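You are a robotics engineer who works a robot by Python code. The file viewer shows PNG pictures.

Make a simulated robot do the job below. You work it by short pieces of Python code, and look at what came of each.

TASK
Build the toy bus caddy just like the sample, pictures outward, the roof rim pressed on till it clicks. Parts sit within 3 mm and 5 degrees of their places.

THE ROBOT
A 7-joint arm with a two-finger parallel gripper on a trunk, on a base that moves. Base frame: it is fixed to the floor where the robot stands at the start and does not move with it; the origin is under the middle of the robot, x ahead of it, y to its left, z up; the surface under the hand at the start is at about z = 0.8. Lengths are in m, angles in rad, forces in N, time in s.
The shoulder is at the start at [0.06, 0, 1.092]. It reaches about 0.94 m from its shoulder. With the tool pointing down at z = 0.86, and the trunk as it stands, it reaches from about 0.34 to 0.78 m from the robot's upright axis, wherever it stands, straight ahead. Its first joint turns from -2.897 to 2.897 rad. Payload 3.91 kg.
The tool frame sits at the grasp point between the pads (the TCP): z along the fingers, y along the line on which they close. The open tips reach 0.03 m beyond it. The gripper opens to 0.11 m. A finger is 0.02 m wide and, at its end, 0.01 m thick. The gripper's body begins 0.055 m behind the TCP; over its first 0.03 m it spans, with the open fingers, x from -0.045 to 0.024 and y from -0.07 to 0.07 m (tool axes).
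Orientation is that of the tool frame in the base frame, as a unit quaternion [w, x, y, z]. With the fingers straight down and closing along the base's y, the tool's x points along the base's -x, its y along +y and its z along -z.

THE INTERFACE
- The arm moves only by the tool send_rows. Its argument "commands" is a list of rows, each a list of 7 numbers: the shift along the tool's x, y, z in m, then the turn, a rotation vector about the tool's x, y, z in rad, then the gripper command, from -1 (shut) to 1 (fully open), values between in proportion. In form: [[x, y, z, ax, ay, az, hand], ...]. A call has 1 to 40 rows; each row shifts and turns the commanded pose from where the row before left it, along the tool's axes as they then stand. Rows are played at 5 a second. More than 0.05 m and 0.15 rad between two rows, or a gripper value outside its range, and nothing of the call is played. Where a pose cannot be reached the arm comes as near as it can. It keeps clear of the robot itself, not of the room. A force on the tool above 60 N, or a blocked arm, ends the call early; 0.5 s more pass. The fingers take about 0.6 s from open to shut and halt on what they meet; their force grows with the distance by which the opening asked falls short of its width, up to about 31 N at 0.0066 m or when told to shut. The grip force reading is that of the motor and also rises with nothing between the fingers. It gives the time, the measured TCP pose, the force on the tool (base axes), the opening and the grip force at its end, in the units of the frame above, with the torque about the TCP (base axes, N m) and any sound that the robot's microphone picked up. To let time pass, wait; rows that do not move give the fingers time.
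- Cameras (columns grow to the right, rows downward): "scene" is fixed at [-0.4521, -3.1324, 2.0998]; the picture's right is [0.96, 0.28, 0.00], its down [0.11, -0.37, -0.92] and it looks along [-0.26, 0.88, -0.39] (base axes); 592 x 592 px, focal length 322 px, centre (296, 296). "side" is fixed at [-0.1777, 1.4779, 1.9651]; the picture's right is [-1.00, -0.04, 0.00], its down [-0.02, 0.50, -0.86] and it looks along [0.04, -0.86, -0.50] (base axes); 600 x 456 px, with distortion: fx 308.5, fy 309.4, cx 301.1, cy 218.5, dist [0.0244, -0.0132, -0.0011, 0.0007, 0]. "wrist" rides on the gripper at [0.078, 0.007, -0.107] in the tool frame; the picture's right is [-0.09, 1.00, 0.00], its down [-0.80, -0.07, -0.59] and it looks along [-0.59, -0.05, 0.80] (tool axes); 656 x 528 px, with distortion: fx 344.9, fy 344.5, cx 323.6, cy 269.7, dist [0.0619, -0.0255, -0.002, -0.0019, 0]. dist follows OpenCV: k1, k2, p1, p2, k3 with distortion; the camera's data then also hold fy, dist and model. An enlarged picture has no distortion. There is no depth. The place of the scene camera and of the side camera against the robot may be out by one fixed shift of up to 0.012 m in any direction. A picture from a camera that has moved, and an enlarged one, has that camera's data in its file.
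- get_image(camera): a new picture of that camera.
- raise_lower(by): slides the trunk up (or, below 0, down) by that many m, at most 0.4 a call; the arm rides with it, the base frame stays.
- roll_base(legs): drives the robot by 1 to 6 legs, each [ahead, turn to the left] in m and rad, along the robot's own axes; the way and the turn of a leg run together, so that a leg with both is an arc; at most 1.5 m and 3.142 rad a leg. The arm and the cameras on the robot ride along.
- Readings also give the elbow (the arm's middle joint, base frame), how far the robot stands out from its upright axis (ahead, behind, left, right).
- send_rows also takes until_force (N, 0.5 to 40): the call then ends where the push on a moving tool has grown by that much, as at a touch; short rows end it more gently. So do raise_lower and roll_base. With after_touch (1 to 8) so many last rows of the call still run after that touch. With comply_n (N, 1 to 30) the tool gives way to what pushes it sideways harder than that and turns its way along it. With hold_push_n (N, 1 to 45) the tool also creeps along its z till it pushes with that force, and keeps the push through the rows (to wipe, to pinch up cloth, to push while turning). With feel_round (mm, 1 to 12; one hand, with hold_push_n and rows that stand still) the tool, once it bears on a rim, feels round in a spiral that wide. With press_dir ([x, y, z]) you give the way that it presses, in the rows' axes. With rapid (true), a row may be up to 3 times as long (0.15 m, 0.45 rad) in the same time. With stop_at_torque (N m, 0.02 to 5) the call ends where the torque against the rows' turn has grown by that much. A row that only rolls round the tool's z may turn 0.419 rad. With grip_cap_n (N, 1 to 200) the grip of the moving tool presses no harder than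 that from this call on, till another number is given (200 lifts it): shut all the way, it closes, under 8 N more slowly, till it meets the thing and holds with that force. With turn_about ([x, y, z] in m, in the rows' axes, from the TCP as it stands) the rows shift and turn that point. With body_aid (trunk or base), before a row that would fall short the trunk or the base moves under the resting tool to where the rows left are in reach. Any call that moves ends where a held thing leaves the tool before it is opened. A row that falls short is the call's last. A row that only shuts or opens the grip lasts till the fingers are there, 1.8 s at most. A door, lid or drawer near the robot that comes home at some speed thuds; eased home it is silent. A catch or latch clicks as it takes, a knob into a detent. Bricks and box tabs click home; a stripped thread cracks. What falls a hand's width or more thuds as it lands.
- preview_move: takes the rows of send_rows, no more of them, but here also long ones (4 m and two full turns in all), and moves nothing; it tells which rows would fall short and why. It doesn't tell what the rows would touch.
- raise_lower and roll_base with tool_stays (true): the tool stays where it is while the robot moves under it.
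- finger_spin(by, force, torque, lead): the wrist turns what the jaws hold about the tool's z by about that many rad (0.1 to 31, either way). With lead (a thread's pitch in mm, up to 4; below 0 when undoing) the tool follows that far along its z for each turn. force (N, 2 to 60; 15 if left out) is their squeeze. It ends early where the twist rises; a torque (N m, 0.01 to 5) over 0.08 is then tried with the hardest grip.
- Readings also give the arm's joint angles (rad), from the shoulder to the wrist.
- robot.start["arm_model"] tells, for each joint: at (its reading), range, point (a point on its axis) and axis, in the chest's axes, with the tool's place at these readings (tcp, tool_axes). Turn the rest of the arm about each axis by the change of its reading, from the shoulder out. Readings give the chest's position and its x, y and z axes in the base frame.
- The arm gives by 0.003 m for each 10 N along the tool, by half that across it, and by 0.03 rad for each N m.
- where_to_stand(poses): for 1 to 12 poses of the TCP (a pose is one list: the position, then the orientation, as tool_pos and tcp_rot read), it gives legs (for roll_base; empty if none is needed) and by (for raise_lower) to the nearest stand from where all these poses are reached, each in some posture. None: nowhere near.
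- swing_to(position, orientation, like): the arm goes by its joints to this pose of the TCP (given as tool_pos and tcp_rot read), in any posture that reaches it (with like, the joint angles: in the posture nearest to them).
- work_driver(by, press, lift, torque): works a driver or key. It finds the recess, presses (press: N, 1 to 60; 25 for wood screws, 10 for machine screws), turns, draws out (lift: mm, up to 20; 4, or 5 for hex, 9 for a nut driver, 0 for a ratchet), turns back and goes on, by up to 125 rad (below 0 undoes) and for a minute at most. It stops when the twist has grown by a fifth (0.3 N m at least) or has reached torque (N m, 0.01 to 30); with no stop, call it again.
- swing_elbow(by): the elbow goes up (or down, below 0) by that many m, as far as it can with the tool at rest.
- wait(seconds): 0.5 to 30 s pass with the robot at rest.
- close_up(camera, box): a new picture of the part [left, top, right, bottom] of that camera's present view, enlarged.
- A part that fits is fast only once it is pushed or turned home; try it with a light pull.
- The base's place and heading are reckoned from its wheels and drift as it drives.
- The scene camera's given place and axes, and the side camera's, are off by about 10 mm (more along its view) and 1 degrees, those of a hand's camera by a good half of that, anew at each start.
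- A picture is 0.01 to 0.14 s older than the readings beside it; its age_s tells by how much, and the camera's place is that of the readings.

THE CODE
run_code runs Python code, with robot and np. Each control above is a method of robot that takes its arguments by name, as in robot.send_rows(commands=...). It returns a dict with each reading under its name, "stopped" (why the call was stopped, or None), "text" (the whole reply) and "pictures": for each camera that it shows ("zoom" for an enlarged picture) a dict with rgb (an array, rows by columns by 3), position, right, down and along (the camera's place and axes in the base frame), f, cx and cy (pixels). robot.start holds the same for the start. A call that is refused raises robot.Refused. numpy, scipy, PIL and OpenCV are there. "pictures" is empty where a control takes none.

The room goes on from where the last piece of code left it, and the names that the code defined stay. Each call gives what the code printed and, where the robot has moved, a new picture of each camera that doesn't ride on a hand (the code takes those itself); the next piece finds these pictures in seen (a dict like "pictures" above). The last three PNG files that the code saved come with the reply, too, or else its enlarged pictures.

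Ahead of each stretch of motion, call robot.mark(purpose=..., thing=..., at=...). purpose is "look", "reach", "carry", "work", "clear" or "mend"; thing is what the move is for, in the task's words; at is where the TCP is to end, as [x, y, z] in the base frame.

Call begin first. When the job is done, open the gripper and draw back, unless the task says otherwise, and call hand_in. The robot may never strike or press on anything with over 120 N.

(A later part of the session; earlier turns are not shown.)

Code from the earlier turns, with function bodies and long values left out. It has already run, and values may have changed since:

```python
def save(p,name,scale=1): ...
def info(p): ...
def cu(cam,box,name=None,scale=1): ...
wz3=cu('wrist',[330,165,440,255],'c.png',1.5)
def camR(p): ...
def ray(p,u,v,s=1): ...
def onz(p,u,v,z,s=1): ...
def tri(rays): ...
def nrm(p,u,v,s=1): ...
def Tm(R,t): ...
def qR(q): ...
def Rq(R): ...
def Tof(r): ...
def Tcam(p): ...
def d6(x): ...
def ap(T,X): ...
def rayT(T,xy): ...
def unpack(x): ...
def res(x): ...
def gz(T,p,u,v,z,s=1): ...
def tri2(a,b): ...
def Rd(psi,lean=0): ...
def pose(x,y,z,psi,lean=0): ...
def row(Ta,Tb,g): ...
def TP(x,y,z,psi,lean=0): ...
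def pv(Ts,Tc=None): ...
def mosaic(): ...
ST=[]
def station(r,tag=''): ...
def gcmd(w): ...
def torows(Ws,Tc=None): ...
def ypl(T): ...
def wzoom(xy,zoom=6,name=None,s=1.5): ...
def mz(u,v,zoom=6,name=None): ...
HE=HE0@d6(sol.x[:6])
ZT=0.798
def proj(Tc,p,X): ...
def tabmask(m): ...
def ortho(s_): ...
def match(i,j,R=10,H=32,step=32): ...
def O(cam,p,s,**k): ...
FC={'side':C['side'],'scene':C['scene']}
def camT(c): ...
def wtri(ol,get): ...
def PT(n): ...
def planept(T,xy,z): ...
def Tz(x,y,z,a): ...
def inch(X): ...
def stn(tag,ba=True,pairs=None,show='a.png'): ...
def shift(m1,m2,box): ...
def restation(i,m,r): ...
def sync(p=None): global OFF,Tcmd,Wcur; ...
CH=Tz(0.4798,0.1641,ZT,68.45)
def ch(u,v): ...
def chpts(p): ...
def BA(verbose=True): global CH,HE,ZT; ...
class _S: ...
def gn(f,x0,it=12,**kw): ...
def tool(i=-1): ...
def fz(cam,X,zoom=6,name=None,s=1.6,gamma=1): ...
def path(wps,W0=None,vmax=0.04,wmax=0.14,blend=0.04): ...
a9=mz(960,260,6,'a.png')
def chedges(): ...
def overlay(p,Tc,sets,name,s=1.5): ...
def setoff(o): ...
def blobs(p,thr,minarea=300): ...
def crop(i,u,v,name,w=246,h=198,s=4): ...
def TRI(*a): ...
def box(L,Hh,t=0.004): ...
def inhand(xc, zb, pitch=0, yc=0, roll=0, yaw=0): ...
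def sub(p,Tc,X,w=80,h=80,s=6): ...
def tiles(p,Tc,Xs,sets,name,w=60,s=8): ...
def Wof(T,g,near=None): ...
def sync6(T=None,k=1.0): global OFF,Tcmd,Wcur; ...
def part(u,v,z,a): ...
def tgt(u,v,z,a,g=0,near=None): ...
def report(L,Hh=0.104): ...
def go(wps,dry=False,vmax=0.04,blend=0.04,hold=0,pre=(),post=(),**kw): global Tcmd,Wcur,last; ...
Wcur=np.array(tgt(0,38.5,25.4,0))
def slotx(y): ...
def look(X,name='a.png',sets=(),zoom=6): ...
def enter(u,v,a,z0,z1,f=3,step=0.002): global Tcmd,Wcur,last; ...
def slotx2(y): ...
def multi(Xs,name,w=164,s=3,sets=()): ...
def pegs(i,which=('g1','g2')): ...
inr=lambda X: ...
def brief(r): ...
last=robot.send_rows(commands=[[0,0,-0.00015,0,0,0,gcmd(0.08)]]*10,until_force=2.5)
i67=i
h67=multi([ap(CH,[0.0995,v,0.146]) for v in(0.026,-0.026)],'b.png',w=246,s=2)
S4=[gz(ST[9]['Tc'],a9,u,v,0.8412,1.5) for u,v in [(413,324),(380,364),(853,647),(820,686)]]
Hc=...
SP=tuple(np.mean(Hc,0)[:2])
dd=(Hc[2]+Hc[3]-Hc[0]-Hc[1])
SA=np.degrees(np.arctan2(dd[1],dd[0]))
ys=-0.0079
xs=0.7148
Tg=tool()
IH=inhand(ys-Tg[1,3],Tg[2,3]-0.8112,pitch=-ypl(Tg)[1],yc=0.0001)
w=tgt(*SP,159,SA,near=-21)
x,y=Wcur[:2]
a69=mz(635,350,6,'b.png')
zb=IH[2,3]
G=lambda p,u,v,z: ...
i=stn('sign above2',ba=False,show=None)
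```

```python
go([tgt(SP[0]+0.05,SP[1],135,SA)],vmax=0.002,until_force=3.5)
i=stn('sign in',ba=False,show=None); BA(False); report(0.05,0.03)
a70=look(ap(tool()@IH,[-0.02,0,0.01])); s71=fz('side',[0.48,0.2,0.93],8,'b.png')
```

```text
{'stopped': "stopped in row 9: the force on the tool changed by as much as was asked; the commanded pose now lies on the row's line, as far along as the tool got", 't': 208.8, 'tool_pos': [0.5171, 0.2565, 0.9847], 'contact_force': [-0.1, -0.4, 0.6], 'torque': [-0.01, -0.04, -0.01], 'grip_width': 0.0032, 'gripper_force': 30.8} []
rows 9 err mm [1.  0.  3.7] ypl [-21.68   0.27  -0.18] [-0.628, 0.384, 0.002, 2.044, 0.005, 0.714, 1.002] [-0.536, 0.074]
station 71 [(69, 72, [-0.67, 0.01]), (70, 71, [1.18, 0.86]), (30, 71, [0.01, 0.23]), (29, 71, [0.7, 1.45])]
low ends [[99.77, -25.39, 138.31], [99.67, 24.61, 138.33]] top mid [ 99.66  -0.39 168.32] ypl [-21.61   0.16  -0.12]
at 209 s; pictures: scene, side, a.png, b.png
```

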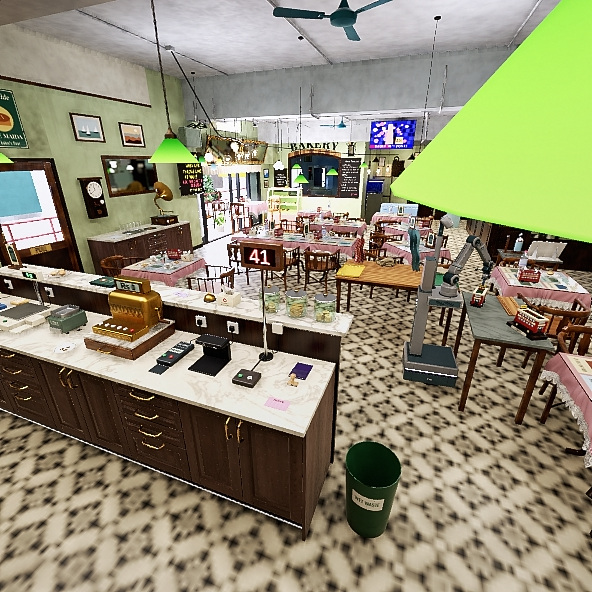

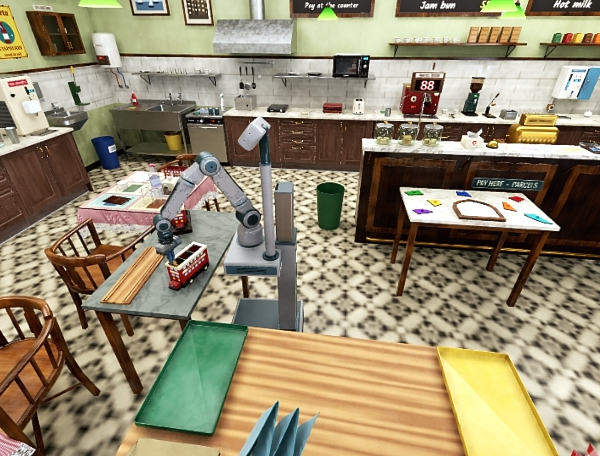

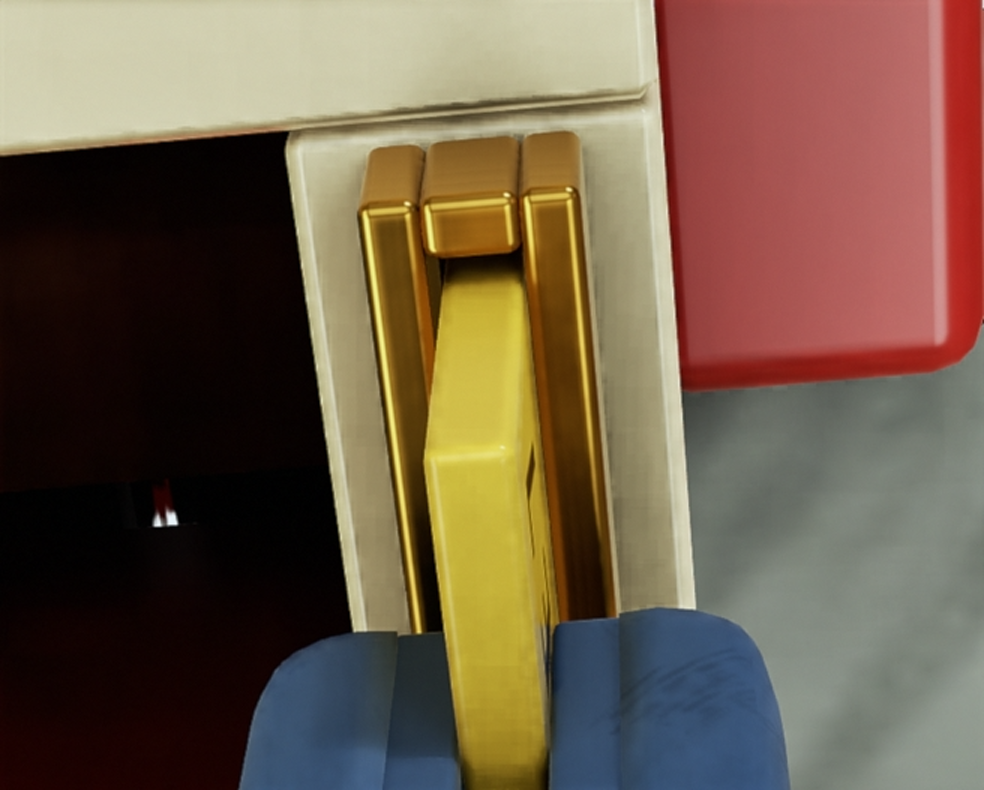

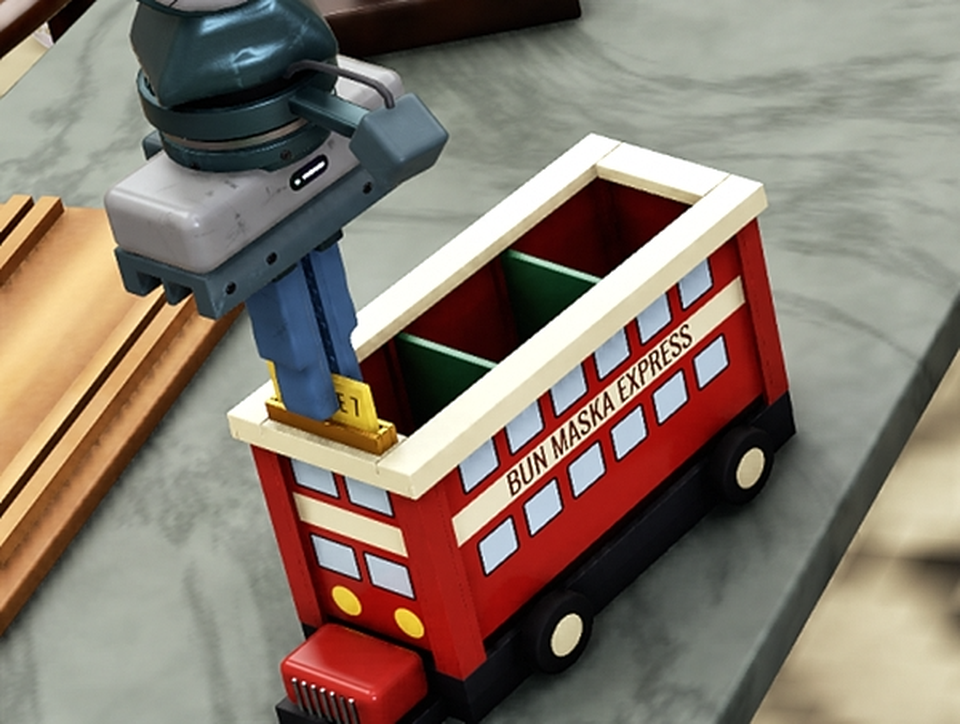

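```python
robot.mark(purpose='clear',thing='route sign',at=ch(70,0)+[1.13])
go([[Wcur[0],Wcur[1],1.04,Wcur[3],0.1,0.07],ch(70,0)+[1.13,Wcur[3],0,0.11]],pre=[0.016,0.03],vmax=0.035,blend=0.02)
i=stn('final',ba=False,show=None); BA(False); overlay(ST[i]['m'],ST[i]['Tc'],[ap(part(0,0,126,0),box(0.218,0.012,0.096)),ap(part(99.4,0,138,-90),box(0.05,0.03))],'a.png',0.7)
s72=fz('side',[0.55,0.0,0.9],4.5,'b.png'); c72=fz('scene',[0.6,-0.1,0.88],6,'c.png')
```

```text
{'stopped': None, 't': 211.5, 'tool_pos': [0.5053, 0.2297, 1.1284], 'contact_force': [-0.4, 0.3, 1.2], 'torque': [0.0, -0.02, 0.02], 'grip_width': 0.1089, 'gripper_force': 0.0} []
rows 10 err mm [-0.3  0.7 -1.6] ypl [-21.68  -0.36   0.05] [-0.604, 0.119, -0.007, 1.937, -0.005, 1.084, 0.976] [-0.536, 0.074]
station 72 [(47, 76, [2.38, -0.23]), (48, 75, [1.45, -0.97]), (28, 84, [1.5, 0.0]), (29, 82, [0.8, 1.05])]
at 212 s; pictures: scene, side, a.png, b.png, c.png
```

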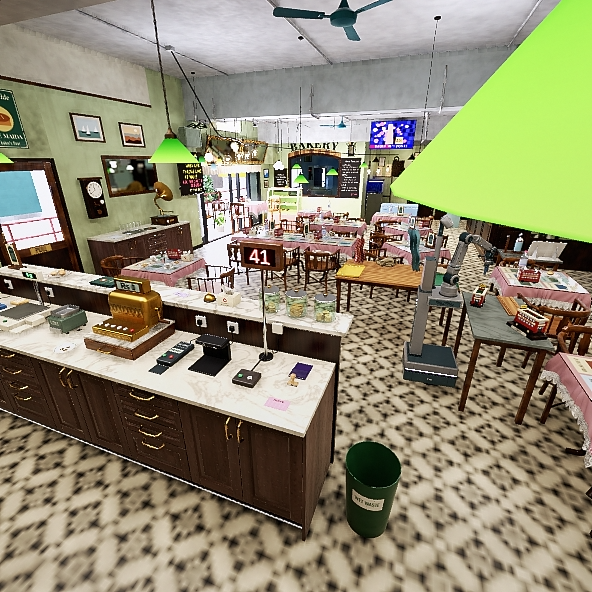

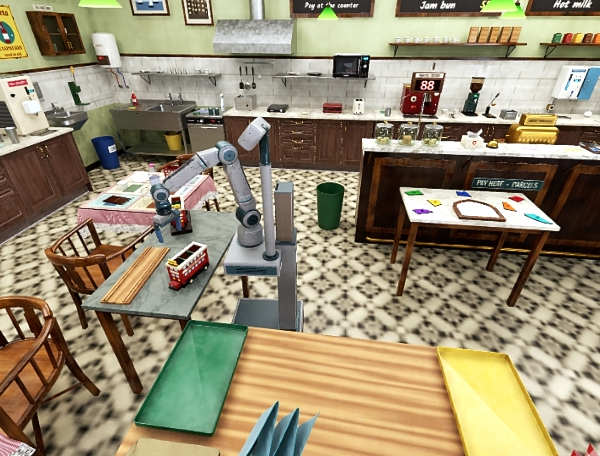

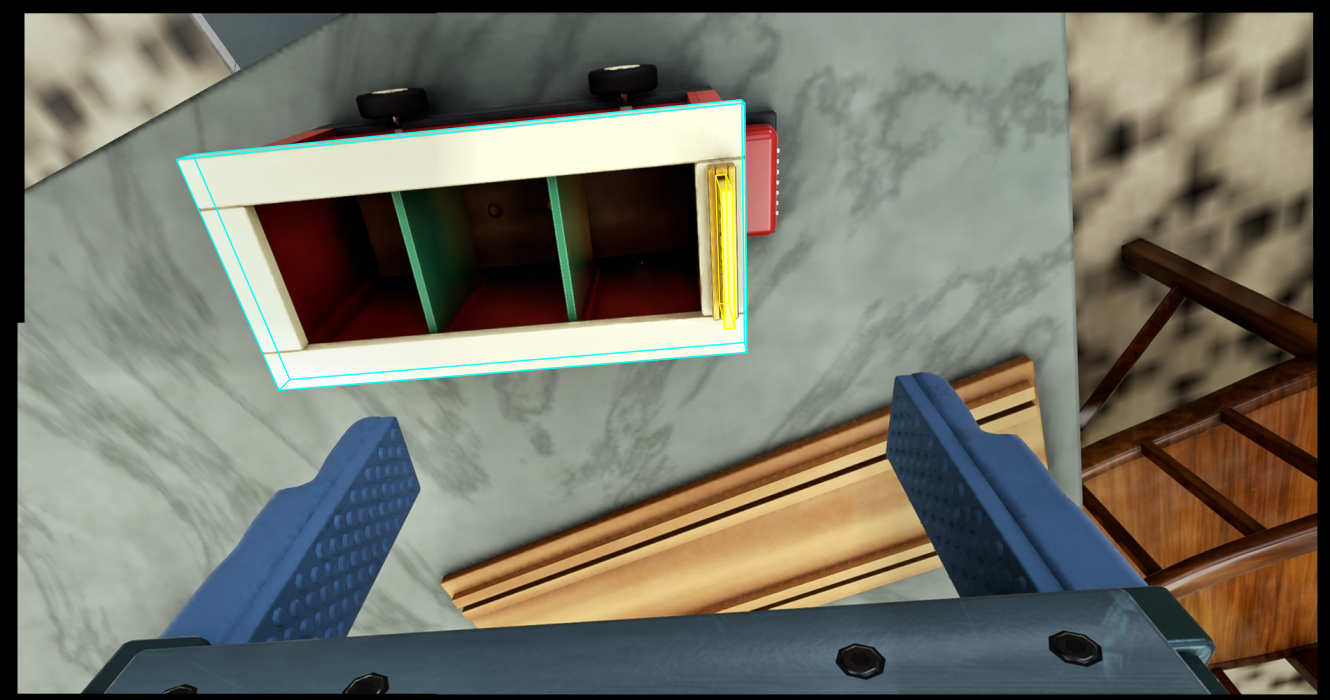

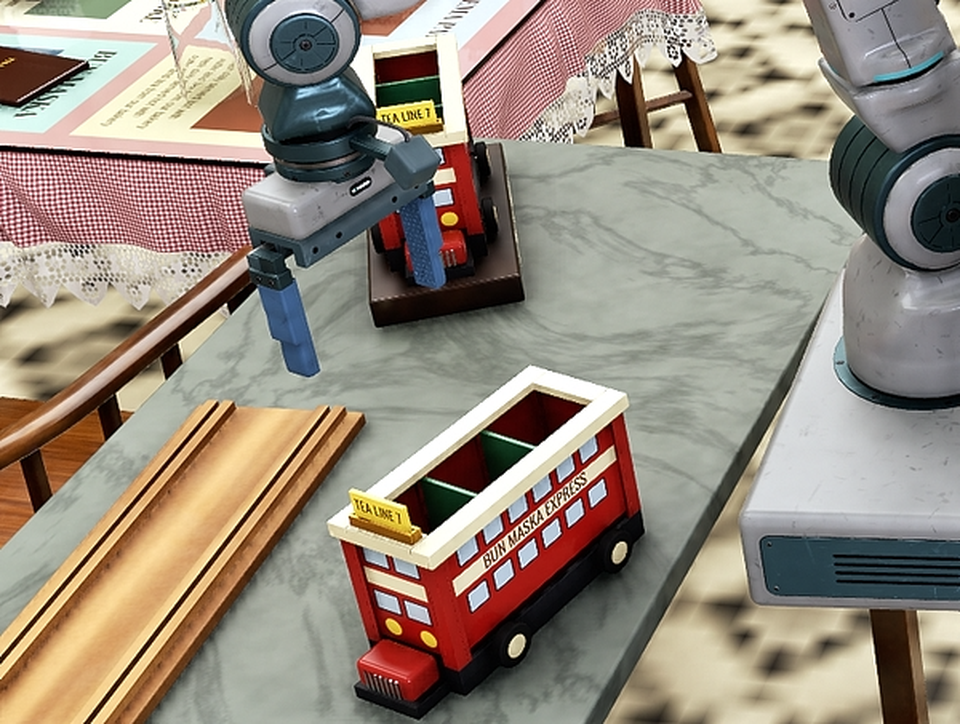

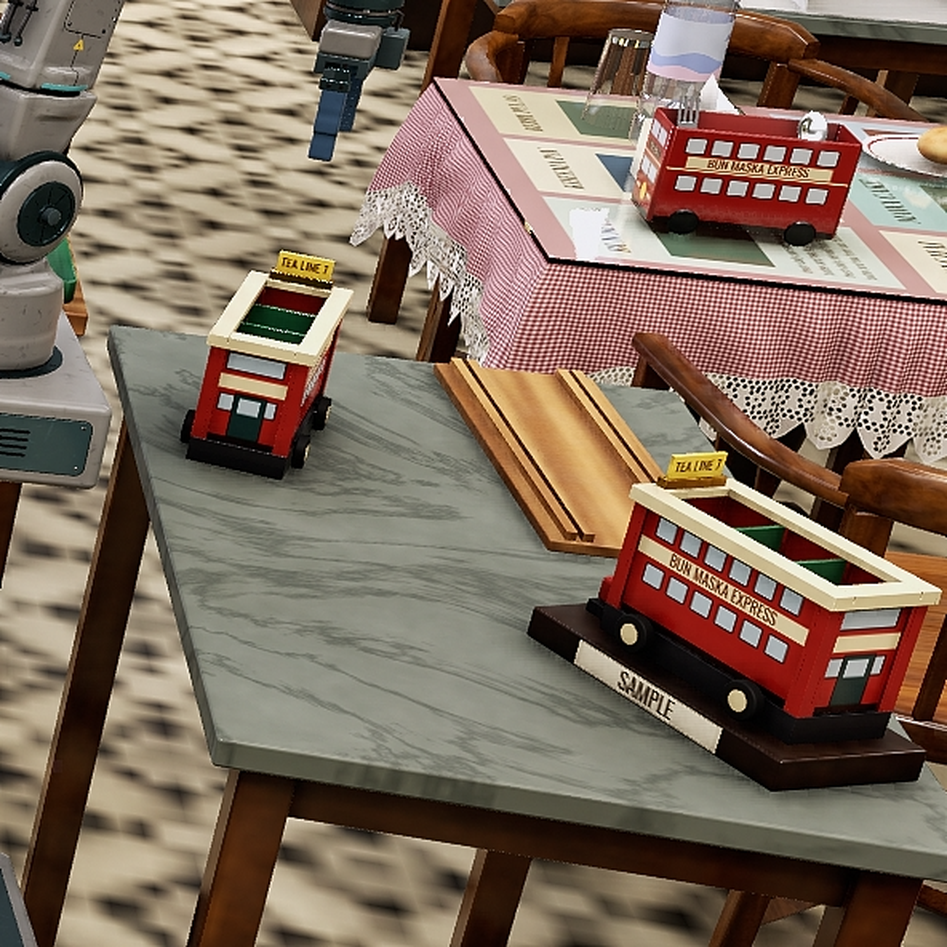

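```python
print([(s_['tag'],s_['r'].get('heard')) for s_ in ST if 'heard' in s_['r']['text']])
t=np.linspace(0,2*np.pi,33); circ=[]
for u in(-0.0598,0.0598):
    for v in(0.056,-0.056):
        for rr in(0.009,0.018):
            P=np.c_[u+rr*np.cos(t),v+0*t,0.018+rr*np.sin(t)]; circ+=list(zip(P[:-1],P[1:]))
circ=ap(CH,np.array(circ)); sg=ap(part(99.4,0,138,-90),box(0.05,0.03)); rm=ap(part(0,0,126,0),box(0.218,0.012,0.096))
look(ap(CH,[0.085,0.012,0.14]),'a.png',[sg,circ],zoom=4.5)
p=fz('side',[0.47,0.17,0.88],8); overlay(p,FC['side'],[sg,circ,rm],'b.png',1.6)
p=fz('scene',[0.48,0.16,0.88],18); overlay(p,FC['scene'],[sg,circ,rm],'c.png',1.4)
```

```text
[('rim touch', 'snap'), ('rim pull', 'pop'), ('rim touch2', 'snap')]
at 212 s; pictures: a.png, b.png, c.png
```

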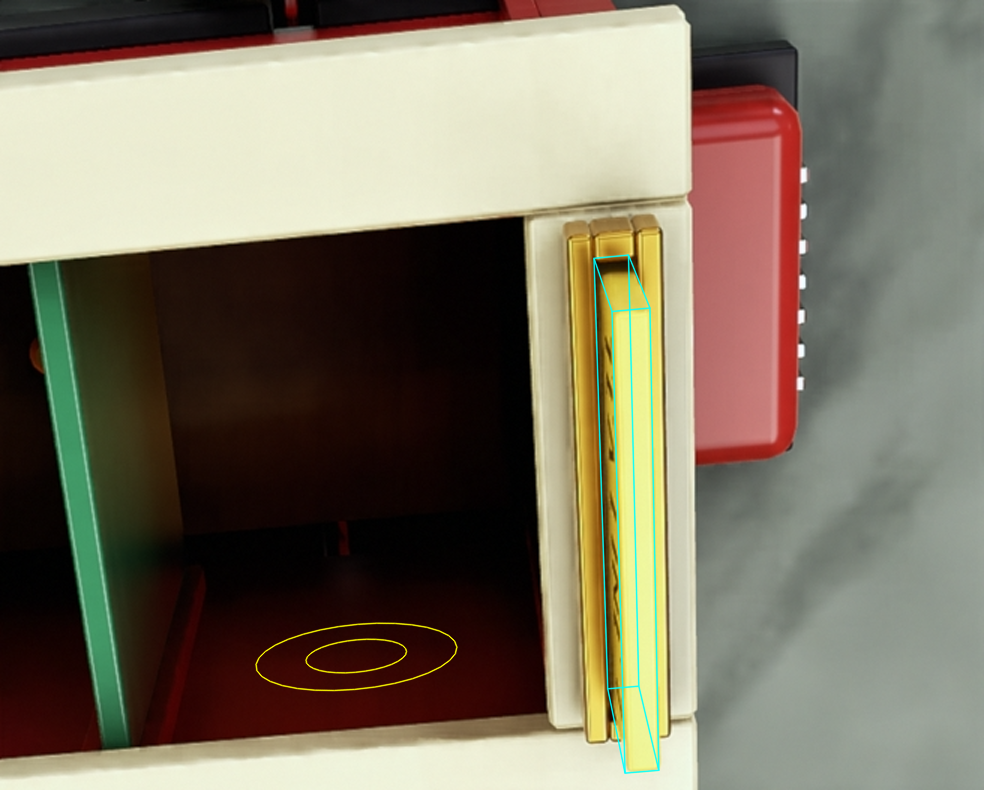

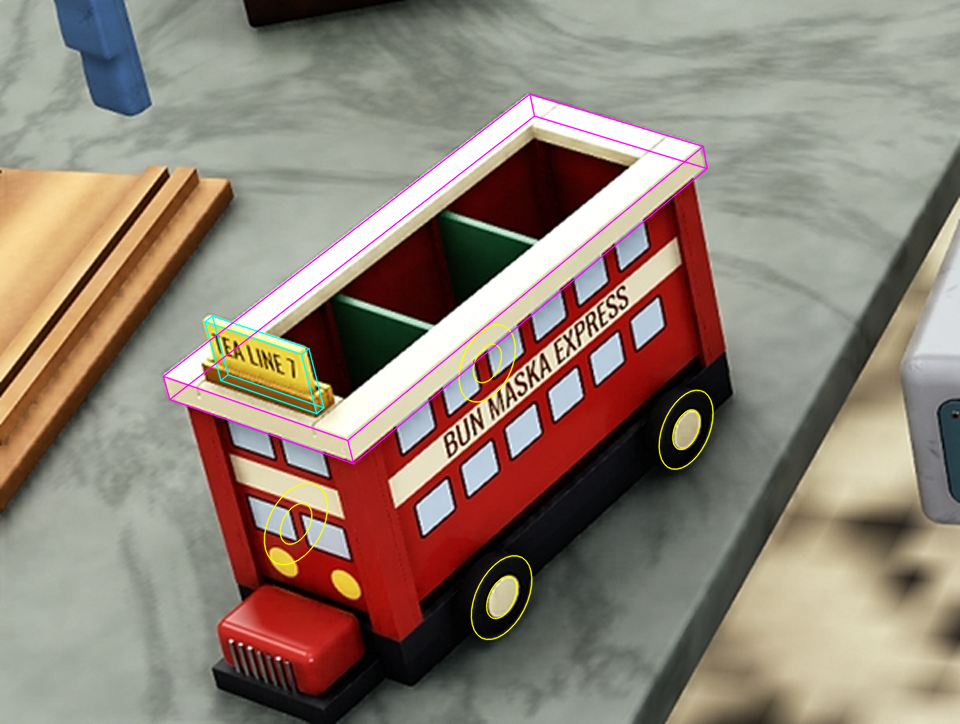

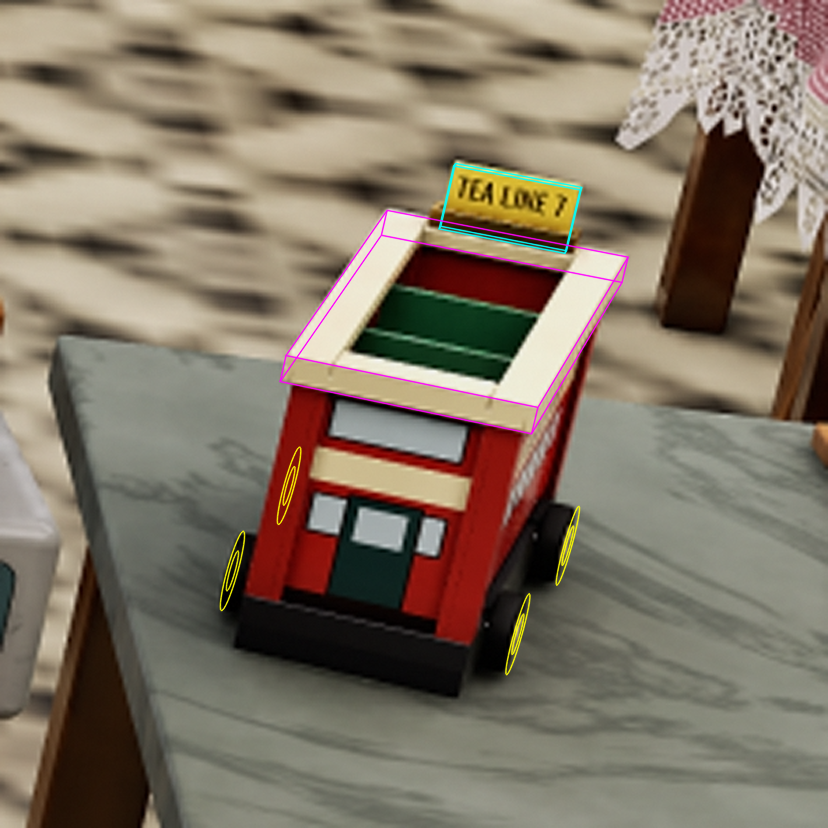

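Request:
hand_in()

```text
Handed in.
```

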